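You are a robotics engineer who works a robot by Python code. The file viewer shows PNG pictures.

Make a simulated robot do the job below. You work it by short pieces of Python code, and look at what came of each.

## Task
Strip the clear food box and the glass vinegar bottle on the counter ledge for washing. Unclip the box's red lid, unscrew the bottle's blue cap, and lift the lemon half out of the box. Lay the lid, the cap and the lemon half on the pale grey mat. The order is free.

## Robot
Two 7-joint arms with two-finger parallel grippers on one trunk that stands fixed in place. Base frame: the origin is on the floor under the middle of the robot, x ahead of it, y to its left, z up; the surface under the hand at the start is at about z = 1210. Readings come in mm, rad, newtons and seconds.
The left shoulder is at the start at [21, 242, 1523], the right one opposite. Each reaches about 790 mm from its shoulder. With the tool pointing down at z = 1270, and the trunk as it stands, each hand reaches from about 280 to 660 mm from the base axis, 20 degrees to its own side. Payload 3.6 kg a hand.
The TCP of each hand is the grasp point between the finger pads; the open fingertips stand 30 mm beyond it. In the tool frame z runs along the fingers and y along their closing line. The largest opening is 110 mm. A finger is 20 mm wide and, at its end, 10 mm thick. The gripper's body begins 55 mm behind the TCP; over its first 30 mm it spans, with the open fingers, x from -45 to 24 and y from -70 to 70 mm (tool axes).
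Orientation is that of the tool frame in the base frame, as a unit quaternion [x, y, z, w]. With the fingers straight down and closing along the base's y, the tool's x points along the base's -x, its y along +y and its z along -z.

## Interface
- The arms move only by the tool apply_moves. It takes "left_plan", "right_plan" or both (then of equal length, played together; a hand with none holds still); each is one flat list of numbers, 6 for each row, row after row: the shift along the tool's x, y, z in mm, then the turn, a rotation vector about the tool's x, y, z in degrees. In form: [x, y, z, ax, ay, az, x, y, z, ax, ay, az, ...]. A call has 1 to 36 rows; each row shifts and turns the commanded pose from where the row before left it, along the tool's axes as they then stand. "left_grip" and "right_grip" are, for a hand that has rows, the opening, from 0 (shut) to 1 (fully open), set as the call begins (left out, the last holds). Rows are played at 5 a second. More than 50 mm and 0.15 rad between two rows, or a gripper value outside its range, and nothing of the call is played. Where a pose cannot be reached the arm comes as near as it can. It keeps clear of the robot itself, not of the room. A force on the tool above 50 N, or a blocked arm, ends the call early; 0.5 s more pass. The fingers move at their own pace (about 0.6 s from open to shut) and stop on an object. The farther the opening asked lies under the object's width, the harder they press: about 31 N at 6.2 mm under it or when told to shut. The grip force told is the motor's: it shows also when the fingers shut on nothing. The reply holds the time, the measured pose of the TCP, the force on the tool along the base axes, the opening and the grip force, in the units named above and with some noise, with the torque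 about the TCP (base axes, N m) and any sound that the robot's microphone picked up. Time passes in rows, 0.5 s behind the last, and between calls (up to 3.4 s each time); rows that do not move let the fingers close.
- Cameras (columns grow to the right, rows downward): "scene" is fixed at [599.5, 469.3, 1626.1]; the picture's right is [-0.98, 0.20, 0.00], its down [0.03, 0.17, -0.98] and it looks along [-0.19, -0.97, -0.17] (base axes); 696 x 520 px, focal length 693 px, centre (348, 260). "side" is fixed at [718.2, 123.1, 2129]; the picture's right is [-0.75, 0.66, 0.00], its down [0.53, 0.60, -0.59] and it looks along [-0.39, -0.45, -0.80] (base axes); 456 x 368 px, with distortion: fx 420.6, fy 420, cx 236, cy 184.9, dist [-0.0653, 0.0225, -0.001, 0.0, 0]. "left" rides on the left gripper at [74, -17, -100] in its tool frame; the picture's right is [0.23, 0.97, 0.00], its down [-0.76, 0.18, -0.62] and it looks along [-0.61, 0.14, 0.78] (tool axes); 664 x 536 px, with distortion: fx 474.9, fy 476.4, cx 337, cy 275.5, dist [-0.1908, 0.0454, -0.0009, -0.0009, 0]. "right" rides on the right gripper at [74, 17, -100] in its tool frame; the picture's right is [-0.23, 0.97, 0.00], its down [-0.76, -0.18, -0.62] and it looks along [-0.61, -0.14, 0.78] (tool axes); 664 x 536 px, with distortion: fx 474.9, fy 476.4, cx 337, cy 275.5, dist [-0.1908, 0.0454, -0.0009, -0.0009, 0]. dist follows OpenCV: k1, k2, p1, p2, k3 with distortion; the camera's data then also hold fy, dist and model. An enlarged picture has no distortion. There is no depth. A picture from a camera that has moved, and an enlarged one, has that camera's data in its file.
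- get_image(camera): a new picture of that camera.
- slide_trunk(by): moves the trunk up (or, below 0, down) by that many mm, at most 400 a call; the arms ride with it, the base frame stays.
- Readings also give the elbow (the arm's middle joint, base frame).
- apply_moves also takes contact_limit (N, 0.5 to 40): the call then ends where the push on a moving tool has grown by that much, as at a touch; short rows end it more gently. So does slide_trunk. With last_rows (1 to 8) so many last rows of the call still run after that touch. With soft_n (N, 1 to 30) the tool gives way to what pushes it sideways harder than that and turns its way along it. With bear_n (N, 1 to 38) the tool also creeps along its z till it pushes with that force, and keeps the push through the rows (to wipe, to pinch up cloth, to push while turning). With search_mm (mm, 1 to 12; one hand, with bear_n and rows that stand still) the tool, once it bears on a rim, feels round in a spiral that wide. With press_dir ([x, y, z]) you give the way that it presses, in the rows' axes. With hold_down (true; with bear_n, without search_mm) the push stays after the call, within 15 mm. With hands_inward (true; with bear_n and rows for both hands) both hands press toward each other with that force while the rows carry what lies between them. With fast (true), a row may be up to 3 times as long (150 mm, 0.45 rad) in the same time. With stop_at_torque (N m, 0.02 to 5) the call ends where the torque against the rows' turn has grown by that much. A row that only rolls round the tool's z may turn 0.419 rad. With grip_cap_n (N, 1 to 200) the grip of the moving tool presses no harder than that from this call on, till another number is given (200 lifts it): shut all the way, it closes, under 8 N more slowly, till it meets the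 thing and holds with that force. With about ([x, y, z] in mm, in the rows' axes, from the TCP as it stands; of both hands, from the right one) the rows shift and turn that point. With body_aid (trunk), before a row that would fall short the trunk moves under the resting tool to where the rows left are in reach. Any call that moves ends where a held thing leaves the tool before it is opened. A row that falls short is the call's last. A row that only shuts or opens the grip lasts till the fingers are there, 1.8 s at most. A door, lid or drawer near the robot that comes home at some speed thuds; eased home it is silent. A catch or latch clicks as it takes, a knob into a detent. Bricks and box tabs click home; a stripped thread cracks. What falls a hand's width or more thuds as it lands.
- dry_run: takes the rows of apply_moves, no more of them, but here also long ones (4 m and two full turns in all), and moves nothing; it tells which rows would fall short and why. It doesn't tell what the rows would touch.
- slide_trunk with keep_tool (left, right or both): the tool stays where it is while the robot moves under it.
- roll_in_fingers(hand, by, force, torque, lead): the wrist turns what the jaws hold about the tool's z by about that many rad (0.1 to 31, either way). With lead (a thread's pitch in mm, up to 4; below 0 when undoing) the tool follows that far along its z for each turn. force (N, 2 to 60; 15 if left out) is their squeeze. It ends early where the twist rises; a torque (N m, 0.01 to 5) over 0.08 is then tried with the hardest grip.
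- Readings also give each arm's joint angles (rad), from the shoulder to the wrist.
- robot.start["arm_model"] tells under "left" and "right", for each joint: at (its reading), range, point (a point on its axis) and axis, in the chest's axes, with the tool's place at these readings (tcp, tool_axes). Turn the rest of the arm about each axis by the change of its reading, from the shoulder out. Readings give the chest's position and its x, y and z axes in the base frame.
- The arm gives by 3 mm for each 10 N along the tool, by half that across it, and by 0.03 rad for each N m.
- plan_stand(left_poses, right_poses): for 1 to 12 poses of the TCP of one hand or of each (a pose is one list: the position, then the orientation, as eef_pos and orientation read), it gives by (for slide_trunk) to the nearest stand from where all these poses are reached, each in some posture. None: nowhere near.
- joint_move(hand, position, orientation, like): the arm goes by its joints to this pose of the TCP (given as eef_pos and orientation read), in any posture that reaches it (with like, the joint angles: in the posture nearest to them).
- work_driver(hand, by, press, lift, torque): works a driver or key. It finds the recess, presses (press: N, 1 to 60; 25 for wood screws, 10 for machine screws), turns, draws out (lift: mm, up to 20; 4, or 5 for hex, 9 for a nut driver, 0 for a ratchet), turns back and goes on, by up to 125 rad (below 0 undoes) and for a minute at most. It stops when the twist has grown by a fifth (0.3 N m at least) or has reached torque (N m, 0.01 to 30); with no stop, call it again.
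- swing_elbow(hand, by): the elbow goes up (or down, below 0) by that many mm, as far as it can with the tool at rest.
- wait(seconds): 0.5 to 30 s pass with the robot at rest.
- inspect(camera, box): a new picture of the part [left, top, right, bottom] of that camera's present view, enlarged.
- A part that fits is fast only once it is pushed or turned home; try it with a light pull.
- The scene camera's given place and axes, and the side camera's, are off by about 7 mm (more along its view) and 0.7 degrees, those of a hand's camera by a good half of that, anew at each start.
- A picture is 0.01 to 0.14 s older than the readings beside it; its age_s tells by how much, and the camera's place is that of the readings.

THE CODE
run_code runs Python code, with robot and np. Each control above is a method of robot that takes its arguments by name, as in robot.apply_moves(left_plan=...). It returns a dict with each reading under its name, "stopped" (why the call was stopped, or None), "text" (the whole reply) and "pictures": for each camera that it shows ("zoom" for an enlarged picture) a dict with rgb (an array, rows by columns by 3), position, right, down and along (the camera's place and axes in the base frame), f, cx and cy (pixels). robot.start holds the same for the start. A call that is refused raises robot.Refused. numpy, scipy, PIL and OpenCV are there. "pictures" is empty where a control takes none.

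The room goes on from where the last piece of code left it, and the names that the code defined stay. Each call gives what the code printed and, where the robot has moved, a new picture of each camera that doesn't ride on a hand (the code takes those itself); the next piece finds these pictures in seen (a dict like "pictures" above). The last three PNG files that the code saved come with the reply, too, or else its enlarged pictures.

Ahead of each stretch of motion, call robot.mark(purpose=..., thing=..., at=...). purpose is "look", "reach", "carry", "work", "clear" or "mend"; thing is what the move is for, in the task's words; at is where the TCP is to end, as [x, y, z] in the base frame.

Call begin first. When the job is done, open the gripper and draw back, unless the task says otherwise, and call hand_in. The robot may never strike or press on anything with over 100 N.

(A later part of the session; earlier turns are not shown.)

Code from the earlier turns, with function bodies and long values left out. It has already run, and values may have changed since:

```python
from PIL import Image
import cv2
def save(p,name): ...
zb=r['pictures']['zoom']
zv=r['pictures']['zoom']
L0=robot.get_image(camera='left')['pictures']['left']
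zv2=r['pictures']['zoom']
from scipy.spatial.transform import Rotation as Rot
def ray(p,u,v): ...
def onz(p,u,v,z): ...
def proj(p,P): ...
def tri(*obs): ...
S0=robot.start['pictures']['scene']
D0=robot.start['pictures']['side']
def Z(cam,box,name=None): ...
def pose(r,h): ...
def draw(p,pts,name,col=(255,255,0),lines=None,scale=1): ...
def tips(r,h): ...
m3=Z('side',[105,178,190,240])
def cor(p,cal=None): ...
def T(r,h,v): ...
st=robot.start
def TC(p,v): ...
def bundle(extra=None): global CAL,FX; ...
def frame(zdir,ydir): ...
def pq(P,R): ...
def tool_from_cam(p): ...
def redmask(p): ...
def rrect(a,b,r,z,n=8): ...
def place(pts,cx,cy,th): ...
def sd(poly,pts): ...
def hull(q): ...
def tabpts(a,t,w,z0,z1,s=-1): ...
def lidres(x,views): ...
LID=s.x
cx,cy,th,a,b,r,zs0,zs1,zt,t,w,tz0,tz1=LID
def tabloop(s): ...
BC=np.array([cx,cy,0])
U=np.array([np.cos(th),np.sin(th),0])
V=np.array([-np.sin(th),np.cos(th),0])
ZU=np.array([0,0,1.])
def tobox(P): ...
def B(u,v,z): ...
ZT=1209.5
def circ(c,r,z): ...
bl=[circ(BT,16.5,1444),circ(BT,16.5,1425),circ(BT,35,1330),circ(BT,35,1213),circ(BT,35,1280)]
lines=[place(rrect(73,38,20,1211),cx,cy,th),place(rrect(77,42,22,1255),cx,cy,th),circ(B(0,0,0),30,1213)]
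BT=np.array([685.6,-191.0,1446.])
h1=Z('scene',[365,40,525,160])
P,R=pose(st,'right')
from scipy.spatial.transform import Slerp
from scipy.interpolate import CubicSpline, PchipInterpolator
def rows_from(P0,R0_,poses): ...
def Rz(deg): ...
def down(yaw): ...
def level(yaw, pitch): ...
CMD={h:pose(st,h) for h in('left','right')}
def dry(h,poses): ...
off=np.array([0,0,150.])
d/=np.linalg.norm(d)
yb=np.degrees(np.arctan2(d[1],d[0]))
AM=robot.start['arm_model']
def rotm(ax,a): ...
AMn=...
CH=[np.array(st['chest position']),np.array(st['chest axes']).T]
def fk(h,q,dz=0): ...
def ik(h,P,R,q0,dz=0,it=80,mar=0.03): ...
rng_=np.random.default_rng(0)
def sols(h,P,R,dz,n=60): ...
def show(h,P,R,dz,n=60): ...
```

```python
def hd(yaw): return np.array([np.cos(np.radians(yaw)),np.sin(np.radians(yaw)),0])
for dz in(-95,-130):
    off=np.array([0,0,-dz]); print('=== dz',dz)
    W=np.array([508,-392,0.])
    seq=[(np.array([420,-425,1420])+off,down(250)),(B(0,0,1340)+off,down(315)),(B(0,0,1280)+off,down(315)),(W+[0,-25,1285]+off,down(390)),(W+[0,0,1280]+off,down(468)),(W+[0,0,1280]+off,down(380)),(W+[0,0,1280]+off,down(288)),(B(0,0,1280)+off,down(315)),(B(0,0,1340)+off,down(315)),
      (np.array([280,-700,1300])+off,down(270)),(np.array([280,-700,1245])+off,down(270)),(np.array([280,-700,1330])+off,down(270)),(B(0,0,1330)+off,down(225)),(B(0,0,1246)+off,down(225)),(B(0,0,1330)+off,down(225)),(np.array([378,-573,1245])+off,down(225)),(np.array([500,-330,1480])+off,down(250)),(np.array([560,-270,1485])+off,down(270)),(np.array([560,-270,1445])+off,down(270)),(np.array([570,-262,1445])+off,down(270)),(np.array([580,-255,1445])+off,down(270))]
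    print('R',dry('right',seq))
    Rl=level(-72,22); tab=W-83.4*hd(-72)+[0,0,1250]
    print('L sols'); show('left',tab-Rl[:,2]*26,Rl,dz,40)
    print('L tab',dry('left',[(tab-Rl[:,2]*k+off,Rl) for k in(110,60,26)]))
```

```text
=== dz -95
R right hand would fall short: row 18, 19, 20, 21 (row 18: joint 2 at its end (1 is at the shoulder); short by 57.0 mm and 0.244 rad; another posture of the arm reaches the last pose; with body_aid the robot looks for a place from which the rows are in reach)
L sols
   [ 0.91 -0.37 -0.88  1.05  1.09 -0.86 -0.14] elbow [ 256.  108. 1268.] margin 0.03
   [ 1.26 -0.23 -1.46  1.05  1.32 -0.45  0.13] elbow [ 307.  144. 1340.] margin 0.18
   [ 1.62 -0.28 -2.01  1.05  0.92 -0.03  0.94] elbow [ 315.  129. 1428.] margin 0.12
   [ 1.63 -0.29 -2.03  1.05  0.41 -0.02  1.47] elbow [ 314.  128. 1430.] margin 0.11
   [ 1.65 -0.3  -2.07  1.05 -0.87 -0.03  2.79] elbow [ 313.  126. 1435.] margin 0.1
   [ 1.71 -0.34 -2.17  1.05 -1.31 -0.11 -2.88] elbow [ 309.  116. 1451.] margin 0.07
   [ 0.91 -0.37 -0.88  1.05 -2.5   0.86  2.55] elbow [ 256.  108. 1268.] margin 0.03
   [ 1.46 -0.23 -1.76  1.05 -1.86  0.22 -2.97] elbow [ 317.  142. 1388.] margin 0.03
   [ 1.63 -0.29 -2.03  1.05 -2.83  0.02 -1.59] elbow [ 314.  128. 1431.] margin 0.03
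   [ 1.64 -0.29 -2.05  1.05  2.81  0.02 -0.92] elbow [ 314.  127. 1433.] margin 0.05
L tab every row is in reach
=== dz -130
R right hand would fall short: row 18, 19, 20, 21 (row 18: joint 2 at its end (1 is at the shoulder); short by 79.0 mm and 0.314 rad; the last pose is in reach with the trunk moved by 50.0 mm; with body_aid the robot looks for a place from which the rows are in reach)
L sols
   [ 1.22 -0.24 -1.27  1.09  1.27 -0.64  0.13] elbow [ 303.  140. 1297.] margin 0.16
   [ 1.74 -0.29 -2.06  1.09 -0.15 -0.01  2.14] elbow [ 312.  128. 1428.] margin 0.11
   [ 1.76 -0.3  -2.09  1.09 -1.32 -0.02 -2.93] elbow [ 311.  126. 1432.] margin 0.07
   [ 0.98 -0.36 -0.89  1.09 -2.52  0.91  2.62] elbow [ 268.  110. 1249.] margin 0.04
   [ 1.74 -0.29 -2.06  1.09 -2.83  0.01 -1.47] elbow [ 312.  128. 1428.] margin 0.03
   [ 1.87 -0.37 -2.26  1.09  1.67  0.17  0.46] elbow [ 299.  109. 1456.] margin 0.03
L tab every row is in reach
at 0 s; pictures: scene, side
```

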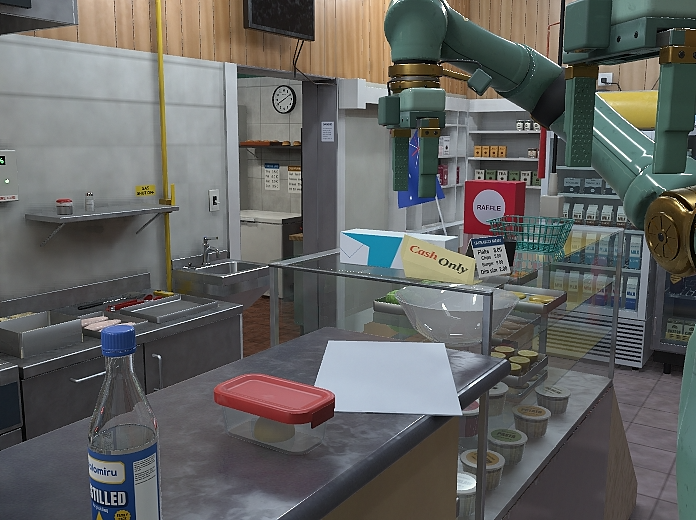

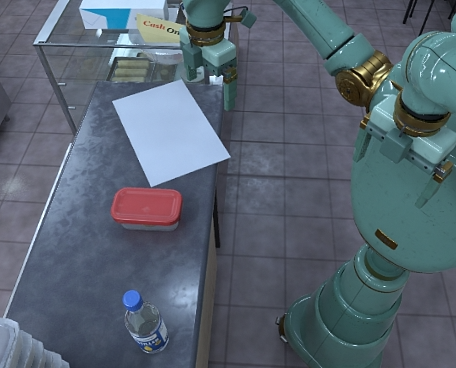

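```python
q0=np.array(st['right_joint angles'])
for dz,tgt in((-100,B(0,0,1375)),(-100,np.array([480,-450,1390.])),(0,B(0,0,1475))):
  for seed in([2.06,0.86,-2.14,1.11,-1.81,1.88,.33],[1.7,0.92,-1.46,1.11,-2.4,2.25,.2],[2.3,0.8,-2.4,1.11,-1.5,1.88,.33]):
    q1,e=ik('right',tgt,down(315),seed,dz); print(dz,tgt,q1.round(2),round(e,4),fk('right',q1,dz)[2][3].round(0))
    print([tuple(fk('right',q0+(q1-q0)*t,dz)[0].round(0).astype(int).tolist()) for t in np.linspace(0,1,7)])
off=np.array([0,0,100.])
Rl=level(-72,22); tab=np.array([508,-392,0.])-83.4*hd(-72)+[0,0,1250]
pre=[(tab-Rl[:,2]*k+off,Rl) for k in(110,26,90)]
for gz,pit in((1320,8),(1330,8)):
    Rb=level(yb,pit); G=np.array([685.6,-191,gz])
    print(dry('left',pre+[(G-Rb[:,2]*k+off,Rb) for k in(110,30,25,20,16,13,10,7,4,0)]))
```

```text
-100 [ 514.904 -446.777 1375.   ] [ 2.15  0.81 -2.17  1.02 -1.82  2.    0.23] 0.0 [ 227. -451. 1535.]
[(333, -400, 1485), (315, -494, 1444), (325, -527, 1369), (370, -502, 1302), (428, -452, 1274), (480, -424, 1294), (515, -447, 1375)]
-100 [ 514.904 -446.777 1375.   ] [ 1.84  0.87 -1.54  1.02 -2.43  2.36  0.06] 0.0 [ 238. -461. 1482.]
[(333, -400, 1485), (317, -497, 1460), (320, -547, 1399), (354, -546, 1337), (411, -511, 1303), (470, -469, 1315), (515, -447, 1375)]
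-100 [ 514.904 -446.777 1375.   ] [ 2.25  0.74 -2.44  1.02 -1.56  1.86  0.25] 0.0001 [ 226. -438. 1558.]
[(333, -400, 1485), (315, -492, 1435), (329, -514, 1351), (377, -474, 1283), (434, -418, 1258), (483, -399, 1281), (515, -447, 1375)]
-100 [ 480. -450. 1390.] [ 2.26  0.92 -2.2   1.21 -1.87  2.05  0.28] 0.0 [ 194. -475. 1542.]
[(333, -400, 1485), (311, -489, 1450), (316, -520, 1383), (357, -498, 1325), (410, -452, 1302), (455, -427, 1322), (480, -450, 1390)]
-100 [ 480. -450. 1390.] [ 1.89  0.99 -1.55  1.21 -2.44  2.44  0.08] 0.0 [ 209. -486. 1485.]
[(333, -400, 1485), (313, -489, 1464), (310, -536, 1411), (338, -537, 1357), (388, -507, 1329), (440, -471, 1339), (480, -450, 1390)]
-100 [ 480. -450. 1390.] [ 2.4   0.84 -2.48  1.21 -1.61  1.88  0.31] 0.0 [ 191. -461. 1570.]
[(333, -400, 1485), (311, -487, 1440), (322, -507, 1365), (367, -470, 1306), (419, -416, 1287), (461, -400, 1310), (480, -450, 1390)]
0 [ 514.904 -446.777 1475.   ] [ 2.15  0.81 -2.17  1.02 -1.82  2.    0.23] 0.0 [ 227. -451. 1635.]
[(333, -400, 1585), (315, -494, 1544), (325, -527, 1469), (370, -502, 1402), (428, -452, 1374), (480, -424, 1394), (515, -447, 1475)]
0 [ 514.904 -446.777 1475.   ] [ 1.84  0.87 -1.54  1.02 -2.43  2.36  0.06] 0.0 [ 238. -461. 1582.]
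[(333, -400, 1585), (317, -497, 1560), (320, -547, 1499), (354, -546, 1437), (411, -511, 1403), (470, -469, 1415), (515, -447, 1475)]
0 [ 514.904 -446.777 1475.   ] [ 2.25  0.74 -2.44  1.02 -1.56  1.86  0.25] 0.0001 [ 226. -438. 1658.]
[(333, -400, 1585), (315, -492, 1535), (329, -514, 1451), (377, -474, 1383), (434, -418, 1358), (483, -399, 1381), (515, -447, 1475)]
left hand would fall short: row 4, 5, 6, 7, 8, 9, 10, 11, 12, 13 (row 4: joint 5 at its end (1 is at the shoulder); short by 94.0 mm and 0.384 rad; the last pose is in reach with the trunk moved by -100.0 mm; with body_aid the robot looks for a place from which the rows are in reach)
left hand would fall short: row 4, 5, 6, 7, 8, 9, 10, 11, 12, 13 (row 4: joint 5 at its end (1 is at the shoulder); short by 94.0 mm and 0.384 rad; the last pose is in reach with the trunk moved by -100.0 mm; with body_aid the robot looks for a place from which the rows are in reach)
at 0 s; pictures: scene, side
```

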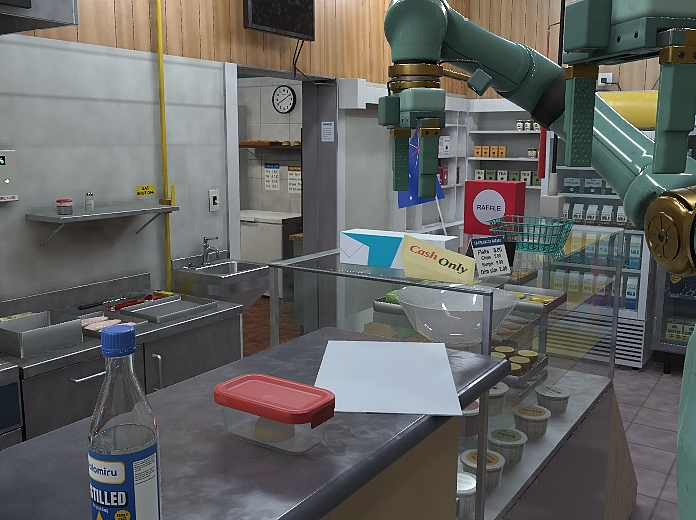

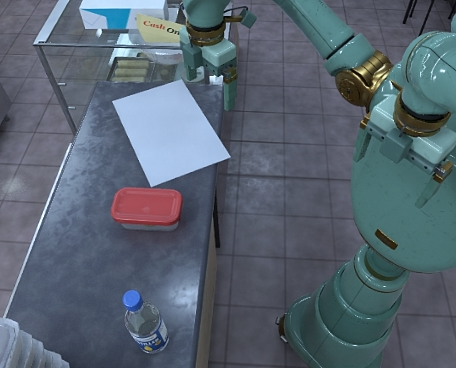

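```python
SHL=np.array([22.5,241.9,1523]); SHR=np.array([22.5,-241.5,1523])
Rt=level(-20,50)
ds=[560,575,580,585,590,594,598,602,606,610,620]
for k in ds:
    print(k,dry('left',[(SHL+hd(-20)*kk+Rt[:,2]*190,Rt) for kk in (520,k)])[:140])
q0l=np.array(st['left_joint angles'])
for dz in(0,-100):
  Rl=level(-72,20); tgt=tab-Rl[:,2]*150+[0,0,100+dz]
  q1,e=ik('left',tgt,Rl,[1.3,-0.05,-1.46,1.5,0.7,-0.6,0.7],dz); print(tgt,q1.round(2),e,fk('left',q1,dz)[2][3])
  print([tuple(fk('left',q0l+(q1-q0l)*t,dz)[0].round(0).astype(int).tolist()) for t in np.linspace(0,1,7)])
```

```text
560 every row is in reach
575 every row is in reach
580 every row is in reach
585 every row is in reach
590 every row is in reach
594 every row is in reach
598 left hand would fall short: row 2 (row 2: joint 7 at its end (1 is at the shoulder); short by 8.0 mm and 0.0 rad; another posture of the arm
602 left hand would fall short: row 2 (row 2: joint 7 at its end (1 is at the shoulder); short by 10.0 mm and 0.0 rad; another posture of the ar
606 left hand would fall short: row 2 (row 2: joint 7 at its end (1 is at the shoulder); short by 17.0 mm and 0.0 rad; no clear posture reaches 
610 left hand would fall short: row 2 (row 2: joint 7 at its end (1 is at the shoulder); short by 20.0 mm and 0.0 rad; no clear posture reaches 
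620 left hand would fall short: row 2 (row 2: joint 7 at its end (1 is at the shoulder); short by 28.0 mm and 0.0 rad; no clear posture reaches 
[ 438.671 -178.627 1401.303] [ 1.37  0.2  -1.52  1.69  1.   -0.51  0.67] 3.81969197280457e-05 [ 328.151  275.242 1462.385]
[(286, -12, 1633), (268, -67, 1600), (253, -123, 1604), (278, -168, 1625), (348, -194, 1614), (420, -198, 1534), (439, -179, 1401)]
[ 438.671 -178.627 1301.303] [ 1.37  0.2  -1.52  1.69  1.   -0.51  0.67] 3.8196919728076405e-05 [ 328.151  275.242 1362.385]
[(286, -12, 1533), (268, -67, 1500), (253, -123, 1504), (278, -168, 1525), (348, -194, 1514), (420, -198, 1434), (439, -179, 1301)]
at 0 s; pictures: scene, side
```

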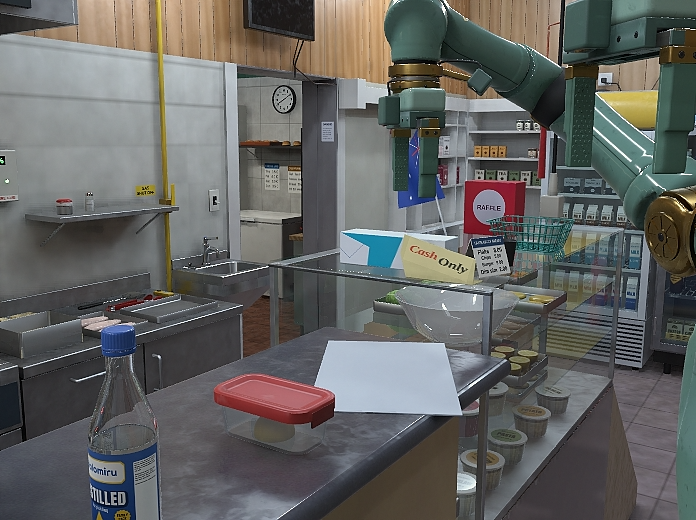

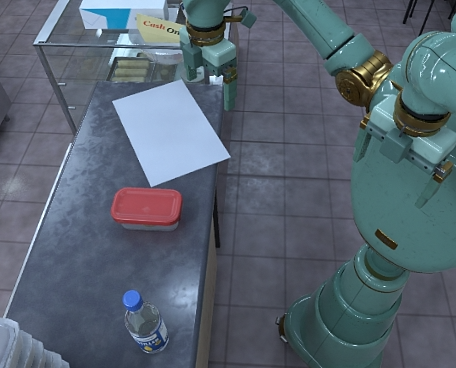

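```python
for W,yw,pit in(([510,-403],-72,15),([510,-403],-72,22),([508,-395],-72,15),([505,-395],-75,15)):
    W=np.array(W+[0.]); Rl=level(yw,pit); tab=W-83.4*hd(yw)+[0,0,1248]; P=tab-Rl[:,2]*26
    best=[]
    for j3 in np.linspace(-.8,-2.0,7):
        q,e=ik('left',P,Rl,[1.26,-0.23,j3,1.05,1.32,-0.45,0.13],-100)
        if e<1e-3: best.append(q)
    q=max(best,key=lambda q:q[1]); print(W,yw,pit,q.round(2),fk('left',q,-100)[2][3].round())
q1,e=ik('right',B(0,0,1450),down(315),[1.8,0.9,-1.54,1.1,-2.35,2.25,.1],0); print(q1,e)
print([tuple(fk('right',q0+(q1-q0)*t,0)[0].round(0).astype(int).tolist()) for t in np.linspace(0,1,9)])
print([tuple(fk('right',q0+(q1-q0)*t,0)[2][3].round(0).astype(int).tolist()) for t in np.linspace(0,1,9)])
LAST=st
def rep(r,hs=('left','right')):
    global LAST
    LAST=r
    CH[0]=np.array(r['chest position']); CH[1]=np.array(r['chest axes']).T
    print('t',r['t'],'stopped:',r['stopped'],'chest',r['chest position'])
    for h in hs:
        P,R=pose(r,h); print(' ',h,P,'err',(P-CMD[h][0]).round(1),np.degrees(Rot.from_matrix(R@CMD[h][1].T).as_rotvec()).round(1),'F',r[h+'_force'],'T',r[h+'_wrist_torque'],'w',r[h+'_width'],r[h+'_gripper_force'],'q',np.round(r[h+'_joint angles'],2),'elb',r[h+'_elbow'])
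    extra={k:v for k,v in r.items() if not(k.startswith('left_') or k.startswith('right_') or k in('t','stopped','text','pictures','chest position','chest axes','trunk travel left (down, up)'))}
    if extra: print('  ',extra)
def path(h,wps,vmax=35,wmax=7.5,n=None,start=None,ease=True):
    # smooth path through waypoints (P,R), sampled into rows
    ps=[start or CMD[h]]+list(wps); Ps=np.array([p for p,_ in ps],float); Rs=Rot.from_matrix([r for _,r in ps])
    seg=np.maximum(np.linalg.norm(np.diff(Ps,axis=0),axis=1)/vmax,np.degrees((Rs[:-1].inv()*Rs[1:]).magnitude())/wmax)+1e-6
    ts=np.r_[0,np.cumsum(seg)]; f=PchipInterpolator(ts,Ps); sl=Slerp(ts,Rs)
    if n is None: n=int(np.ceil(ts[-1]))+(2 if ease else 0)
    wgt=np.ones(n)
    if ease and n>=4: wgt[[0,-1]]=.35; wgt[[1,-2]]=.75
    tt=np.minimum(np.cumsum(wgt)/wgt.sum()*ts[-1],ts[-1])
    return [(f(t_),sl(t_).as_matrix()) for t_ in tt]
def go(left=None,right=None,check=True,**kw):
    plans={}
    for h,ps in(('left',left),('right',right)):
        if ps is not None: plans[h+'_plan']=rows_from(*CMD[h],ps)
    if check:
        tx=robot.dry_run(**plans)['text']
        if 'every row is in reach' not in tx or 'short' in tx: raise RuntimeError(tx)
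    r=robot.apply_moves(**plans,**kw)
    for h,ps in(('left',left),('right',right)):
        if ps is not None: CMD[h]=(np.array(ps[-1][0],float),ps[-1][1])
    rep(r)
    if r['stopped']:
        for h,ps in(('left',left),('right',right)):
            if ps is not None: CMD[h]=pose(r,h)
    return r
def mark(p,t_,at): robot.mark(purpose=p,thing=t_,at=[float(round(x,1)) for x in at])
def G(cam,name=None):
    p=robot.get_image(camera=cam)['pictures'][cam]; p['cam']=cam
    if name: save(p,name)
    return p
```

```text
[ 510. -403.    0.] -72 15 [ 1.26 -0.24 -1.53  1.01  1.32 -0.23  0.04] [ 304.  139. 1332.]
[ 510. -403.    0.] -72 22 [ 1.37 -0.27 -1.61  0.99  1.45 -0.33  0.12] [ 309.  131. 1361.]
[ 508. -395.    0.] -72 15 [ 1.3  -0.21 -1.59  1.06  1.2  -0.19  0.22] [ 310.  149. 1340.]
[ 505. -395.    0.] -75 15 [ 1.29 -0.21 -1.58  1.01  1.75 -0.2  -0.36] [ 310.  148. 1340.]
[ 1.798  0.898 -1.553  1.069 -2.363  2.273  0.139] 7.366896165185067e-06
[(333, -400, 1585), (322, -475, 1569), (316, -526, 1530), (326, -548, 1479), (354, -544, 1432), (394, -520, 1400), (439, -488, 1391), (480, -461, 1407), (515, -447, 1450)]
[(77, -502, 1688), (41, -528, 1649), (28, -545, 1601), (37, -553, 1554), (66, -552, 1517), (110, -542, 1498), (158, -523, 1501), (203, -498, 1527), (234, -467, 1572)]
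at 0 s; pictures: none, as the robot has not moved
```

```python
mark('reach',"the box's red lid",B(0,0,1280))
Pt,Rt=B(0,0,1450),down(315)
r=robot.joint_move(hand='right',position=pq(Pt,Rt)[:3],orientation=pq(Pt,Rt)[3:],like=[float(x) for x in q1])
CMD['right']=(Pt,Rt); rep(r); print(r['text'])
```

```text
t 3.8 stopped: None chest [1.4, -0.4, 1523.1]
  left [ 285.   -13.1 1632.4] err [0.2 0.  0.2] [-0.   0.1 -0. ] F [0.8, 0.4, -0.1] T [0.03, 0.0, -0.01] w 109.9 0.2 q [ 2.33  0.16 -1.45  1.54 -1.62  2.25 -2.44] elb [244.9, 264.2, 1739.5]
  right [ 515.7 -447.7 1449.6] err [ 0.8 -0.9 -0.4] [0.  0.  0.1] F [0.0, 1.0, -0.1] T [-0.01, 0.01, -0.01] w 109.9 0.0 q [ 1.79  0.89 -1.54  1.06 -2.38  2.28  0.13] elb [236.7, -469.3, 1570.7]
t: 3.8
left_eef_pos: [285.0, -13.1, 1632.4]
left_orientation: [-0.001, 1.0, -0.001, -0.001]
left_force: [0.8, 0.4, -0.1]
left_wrist_torque: [0.03, 0.0, -0.01]
left_width: 109.9
left_gripper_force: 0.2
left_joint angles: [2.327, 0.161, -1.449, 1.536, -1.625, 2.248, -2.435]
left_elbow: [244.9, 264.2, 1739.5]
right_eef_pos: [515.7, -447.7, 1449.6]
right_orientation: [0.924, -0.382, 0.0, 0.0]
right_force: [0.0, 1.0, -0.1]
right_wrist_torque: [-0.01, 0.01, -0.01]
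right_width: 109.9
right_gripper_force: 0.0
right_joint angles: [1.789, 0.894, -1.539, 1.061, -2.377, 2.279, 0.127]
right_elbow: [236.7, -469.3, 1570.7]
trunk travel left (down, up): [-636.0, 127.0]
chest position: [1.4, -0.4, 1523.1]
chest axes: [[1.0, 0.0, -0.0042], [0.0, 1.0, 0.0003], [0.0042, -0.0003, 1.0]]
at 4 s; pictures: scene, side
```

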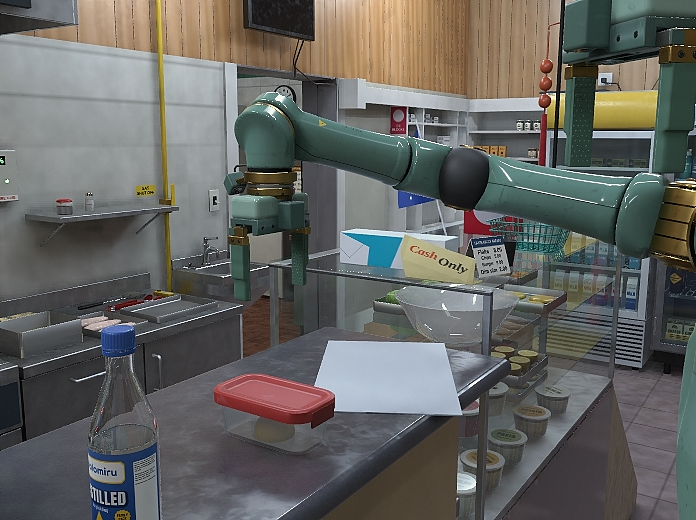

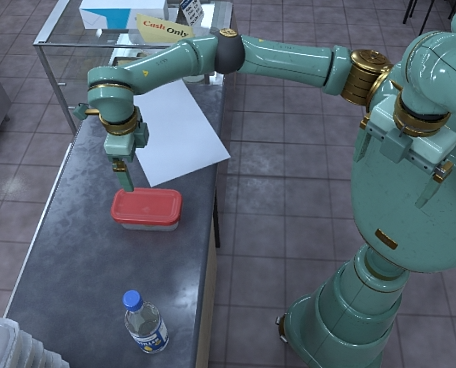

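```python
R1=G('right')
W=np.array([509,-400,0.]); YW=-72; PIT=18
Rl=level(YW,PIT); tab=W-83.4*hd(YW)+[0,0,1248]
Pt=tab-Rl[:,2]*125+[0,0,100]
ql,e=ik('left',Pt,Rl,[1.37,0.15,-1.52,1.6,1.,-0.5,0.6],0); print(Pt,ql,e)
mark('reach',"the clips of the box's red lid",tab-Rl[:,2]*125)
r=robot.joint_move(hand='left',position=pq(Pt,Rl)[:3],orientation=pq(Pt,Rl)[3:],like=[float(x) for x in ql])
CMD['left']=(Pt,Rl); rep(r)
mark('reach',"the box's red lid",B(0,0,1280))
r=robot.slide_trunk(by=-100)
for h in CMD: CMD[h]=(CMD[h][0]-[0,0,100],CMD[h][1])
rep(r)
R2=G('right'); L2=G('left')
def lidlines(cx,cy,th,dz=0):
    tl=lambda s: place(np.array([[s*(a+t_),-w_,tz0],[s*(a+t_),w_,tz0],[s*(a+t_),w_,tz1],[s*(a+t_),-w_,tz1],[s*(a+t_),-w_,tz0]]),cx,cy,th)
    a,b,r,zs0,zs1,zt,t_,w_,tz0,tz1=LID[3:]
    return [l+[0,0,dz] for l in(place(rrect(a,b,r,zs0),cx,cy,th),place(rrect(a,b,r,zs1),cx,cy,th),tl(-1),tl(1))]
def fingerlines(P,R,wd):
    out=[]
    for s in(-1,1):
        out.append(np.array([P+R@np.array(v) for v in((-10,s*wd/2,-20),(-10,s*wd/2,30),(10,s*wd/2,30),(10,s*wd/2,-20))]))
    return out
draw(cor(R2),None,'a.png',lines=lidlines(*LID[:3]),scale=2)
draw(cor(L2),None,'b.png',lines=lidlines(*LID[:3]),scale=2)
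s2=Z('scene',[190,300,380,460]); draw(cor(s2),None,'c.png',lines=lidlines(*LID[:3])+fingerlines(*CMD['right'],110),scale=2)
print(tool_from_cam(R2)[0],tool_from_cam(L2)[0])
```

```text
[ 446.491 -207.618 1386.627] [ 1.311  0.107 -1.504  1.556  0.959 -0.451  0.602] 3.39844336028598e-05
t 8.0 stopped: None chest [2.1, -1.1, 1522.3]
  left [ 447.2 -206.7 1388.1] err [0.7 0.9 1.5] [ 0.1 -0.1 -0.1] F [-0.7, 0.5, 0.0] T [0.05, -0.01, -0.01] w 109.9 0.2 q [ 1.3   0.11 -1.48  1.56  0.98 -0.48  0.58] elb [324.2, 245.0, 1437.7]
  right [ 515.9 -447.3 1449.8] err [ 1.  -0.5 -0.2] [0.  0.  0.1] F [-0.6, 0.6, 0.8] T [-0.03, -0.01, 0.01] w 109.9 0.1 q [ 1.8   0.89 -1.54  1.06 -2.38  2.29  0.12] elb [234.8, -467.4, 1571.8]
t 9.8 stopped: None chest [6.4, 0.9, 1421.0]
  left [ 446.3 -206.6 1287.6] err [-0.2  1.   1. ] [ 0.1 -0.2 -0.3] F [-0.7, -0.1, -0.5] T [0.02, 0.04, 0.02] w 109.9 0.1 q [ 1.2   0.09 -1.35  1.58  1.02 -0.59  0.47] elb [321.3, 245.1, 1309.6]
  right [ 514.6 -447.9 1350.1] err [-0.3 -1.1  0.1] [-0.  -0.1  0.1] F [0.1, -0.9, 0.5] T [0.0, 0.0, 0.02] w 109.9 0.0 q [ 1.9   0.91 -1.71  1.09 -2.22  2.19  0.2 ] elb [230.3, -470.7, 1484.5]
[ 513.162 -447.851 1350.595] [ 445.518 -208.357 1287.345]
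at 10 s; pictures: scene, side, a.png, b.png, c.png
```

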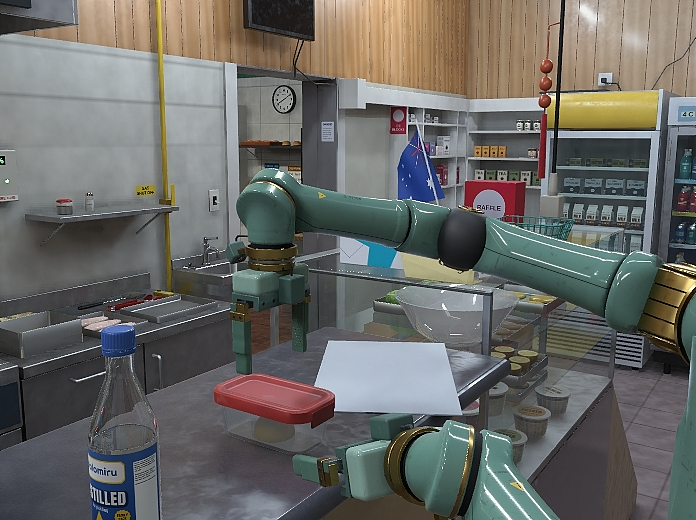

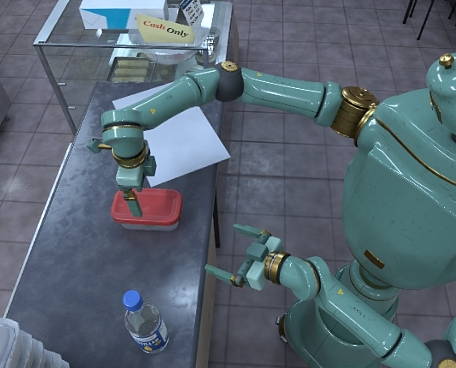

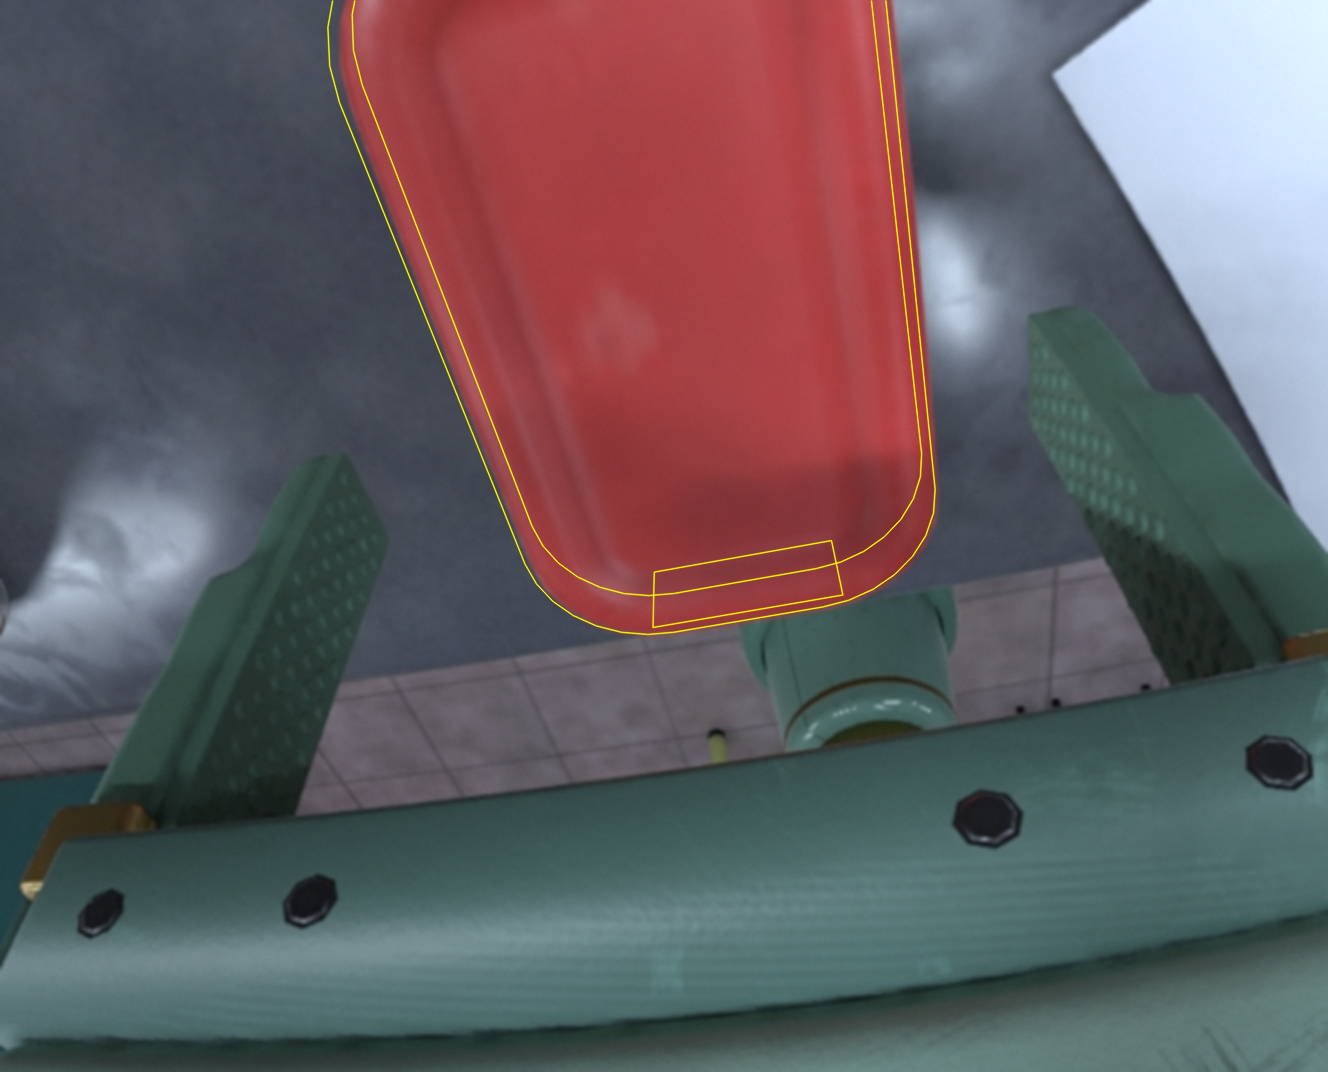

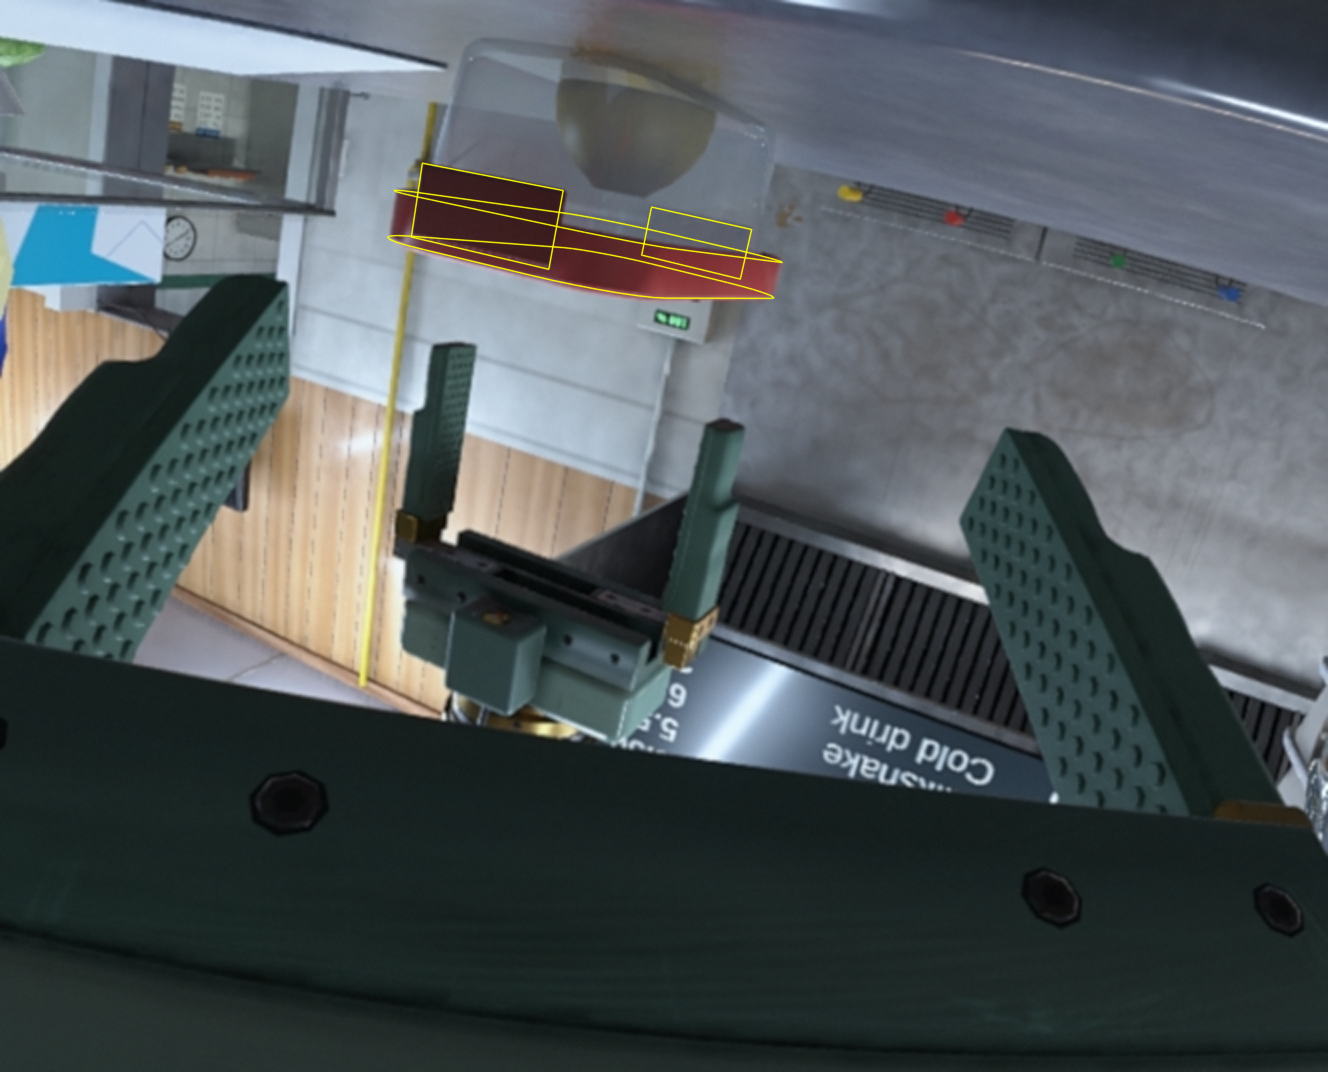

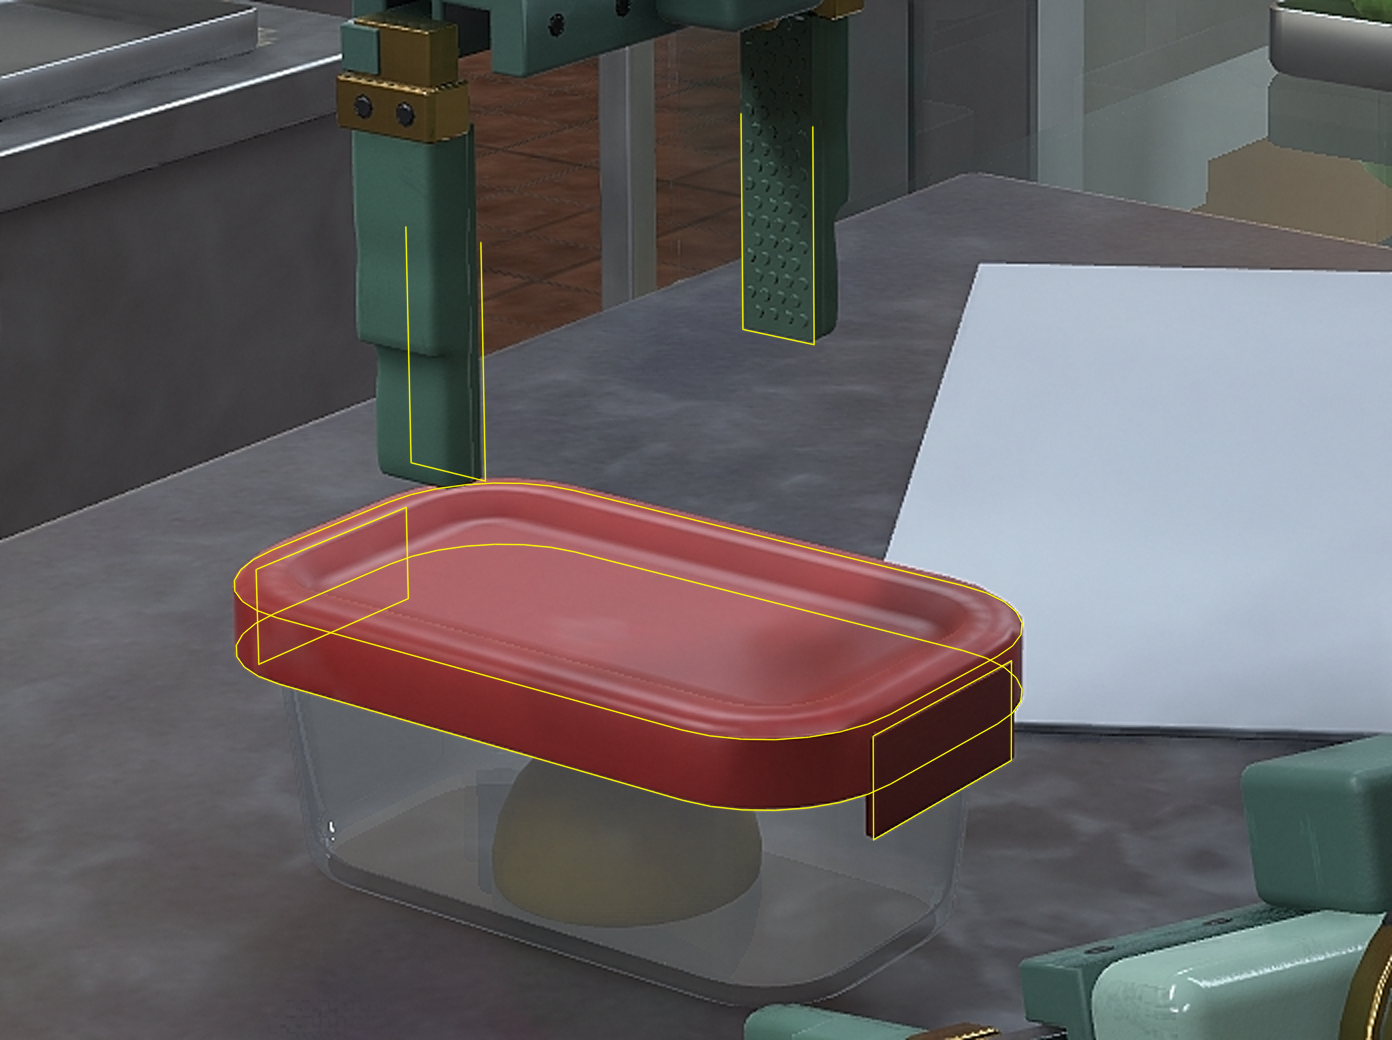

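```python
l3=Z('left',[185,5,405,165]); Image.fromarray(cv2.resize(l3['rgb'][::-1,::-1],None,fx=2,fy=2,interpolation=cv2.INTER_CUBIC)).save('a.png')
l4=Z('left',[300,70,410,160]); Image.fromarray(cv2.resize(l4['rgb'][::-1,::-1],None,fx=2,fy=2,interpolation=cv2.INTER_CUBIC)).save('b.png')
draw(cor(R1),None,'c.png',lines=lidlines(*LID[:3]),scale=2)
```

```text
at 10 s; pictures: a.png, b.png, c.png
```

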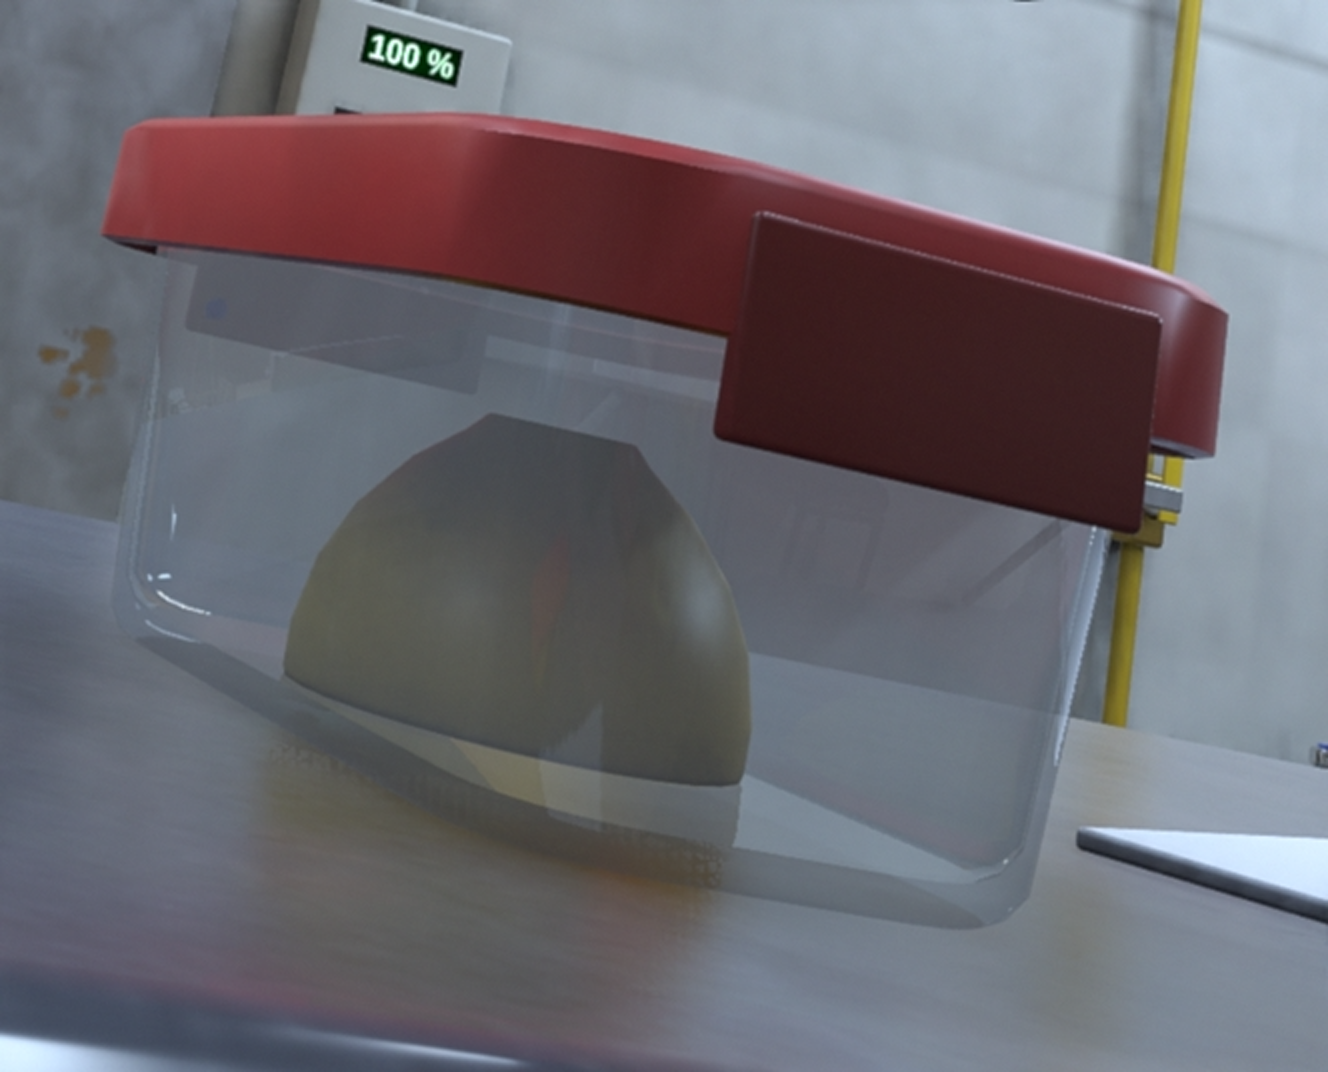

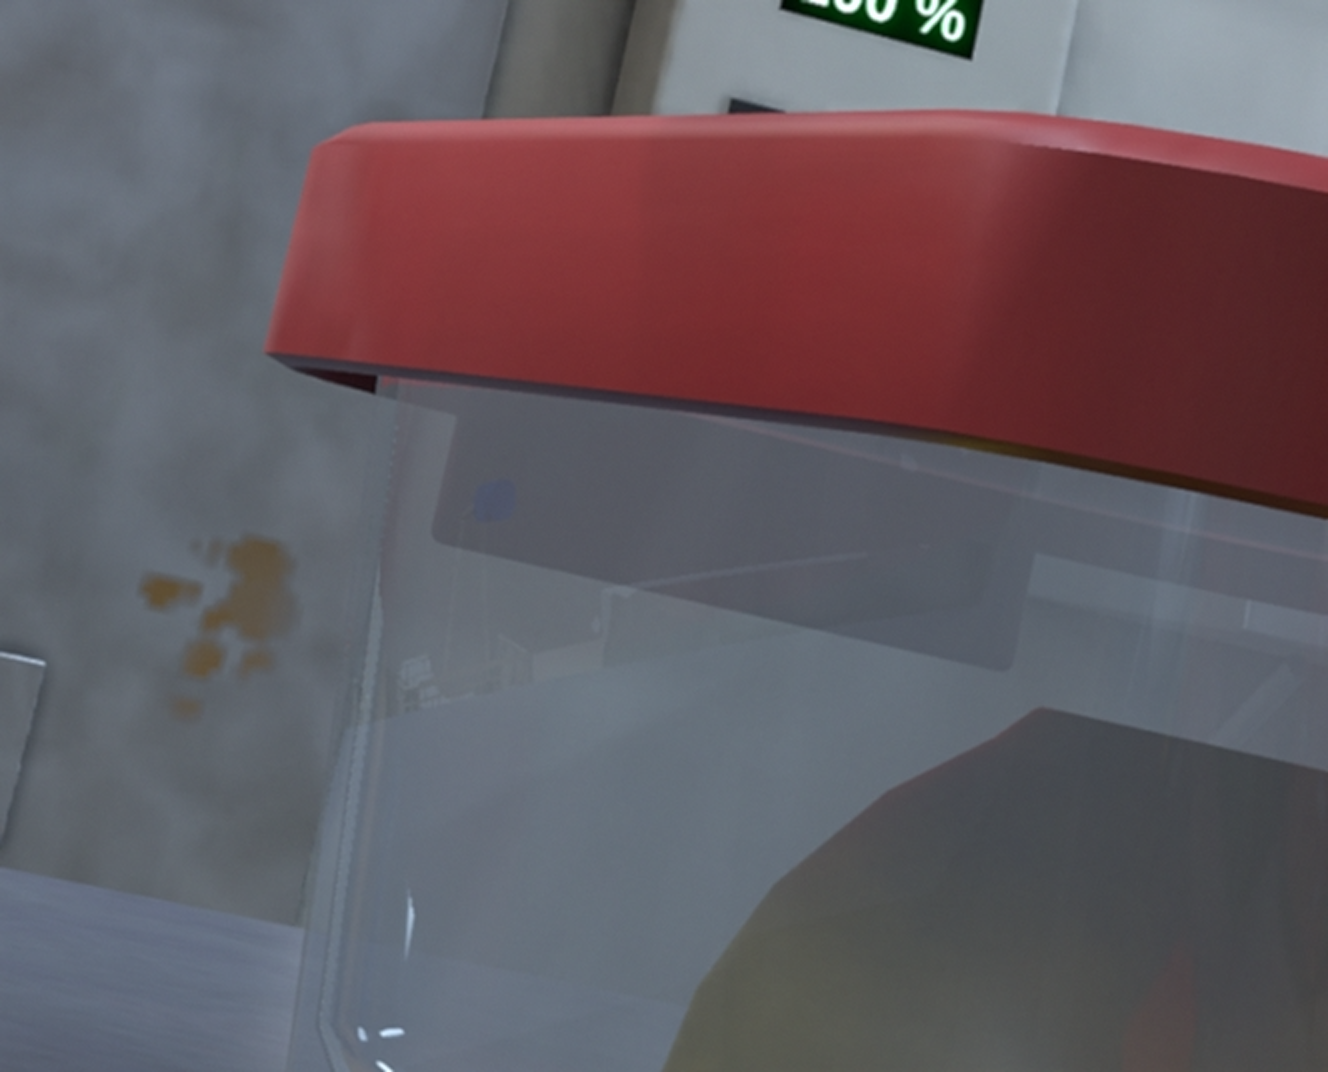

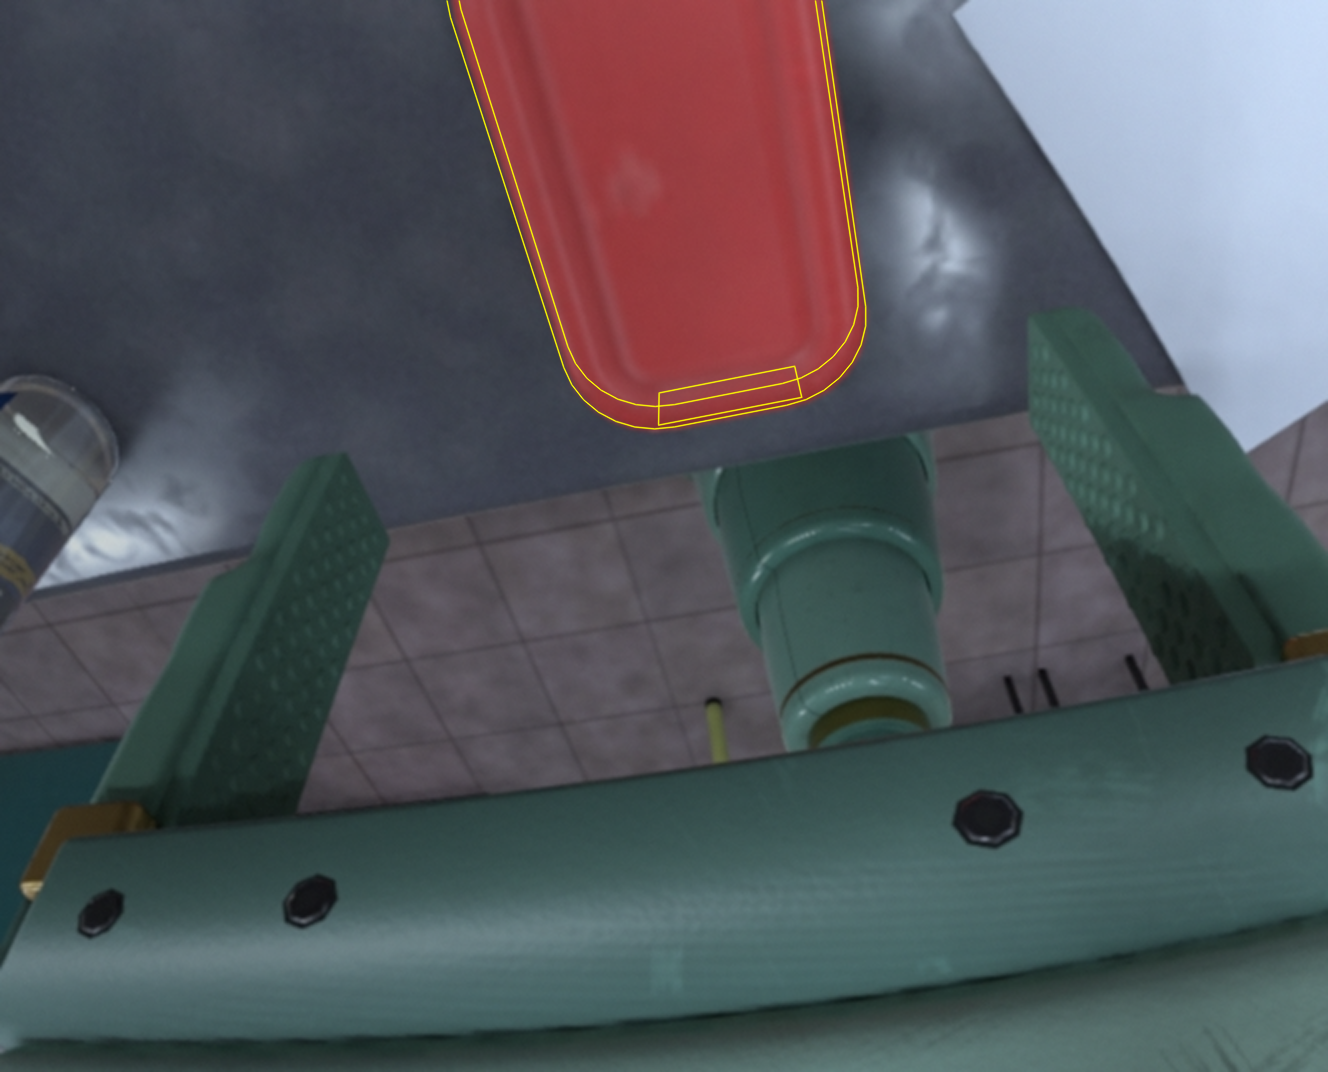

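```python
ZG=1291.5
mark('reach',"the box's red lid",B(0,0,ZG))
r=go(right=path('right',[(B(0,0,ZG),down(315))],vmax=15))
assert not r['stopped'] and np.linalg.norm(r['right_force'])<4
r=go(right=[CMD['right']],right_grip=0.0,check=False)
s3=Z('scene',[190,320,380,470]); draw(cor(s3),None,'c.png',lines=lidlines(*LID[:3])+fingerlines(*CMD['right'],97),scale=2)
```

```text
t 12.0 stopped: None chest [6.8, 0.7, 1420.9]
  left [ 446.  -208.2 1287. ] err [-0.5 -0.6  0.4] [ 0.1 -0.1 -0.1] F [-0.5, -0.4, -0.3] T [-0.01, -0.01, -0.02] w 109.9 0.0 q [ 1.2   0.09 -1.35  1.58  1.02 -0.59  0.47] elb [318.2, 242.1, 1309.9]
  right [ 517.  -447.1 1292.5] err [ 2.1 -0.3  1. ] [0.  0.  0.1] F [-0.1, 0.0, 0.2] T [-0.02, 0.01, 0.02] w 109.9 0.2 q [ 1.76  0.95 -1.65  1.16 -2.19  2.05  0.31] elb [231.2, -476.6, 1456.2]
   {"right joints allow a turn about the tool's z of": [2.967, -3.316]}
t 13.3 stopped: None chest [6.8, 0.6, 1420.9]
  left [ 446.1 -208.3 1286.9] err [-0.4 -0.7  0.3] [ 0.1 -0.1 -0.1] F [0.4, 0.4, -0.9] T [-0.04, 0.01, 0.02] w 109.9 0.0 q [ 1.2   0.09 -1.35  1.58  1.02 -0.59  0.47] elb [318.2, 242.1, 1309.9]
  right [ 517.2 -447.1 1292.2] err [ 2.3 -0.3  0.7] [0.  0.  0.1] F [0.1, -0.1, 0.7] T [-0.04, -0.01, -0.05] w 96.8 31.5 q [ 1.76  0.95 -1.65  1.16 -2.19  2.05  0.31] elb [230.3, -477.1, 1453.0]
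   {"right joints allow a turn about the tool's z of": [2.967, -3.316]}
at 13 s; pictures: scene, side, c.png
```

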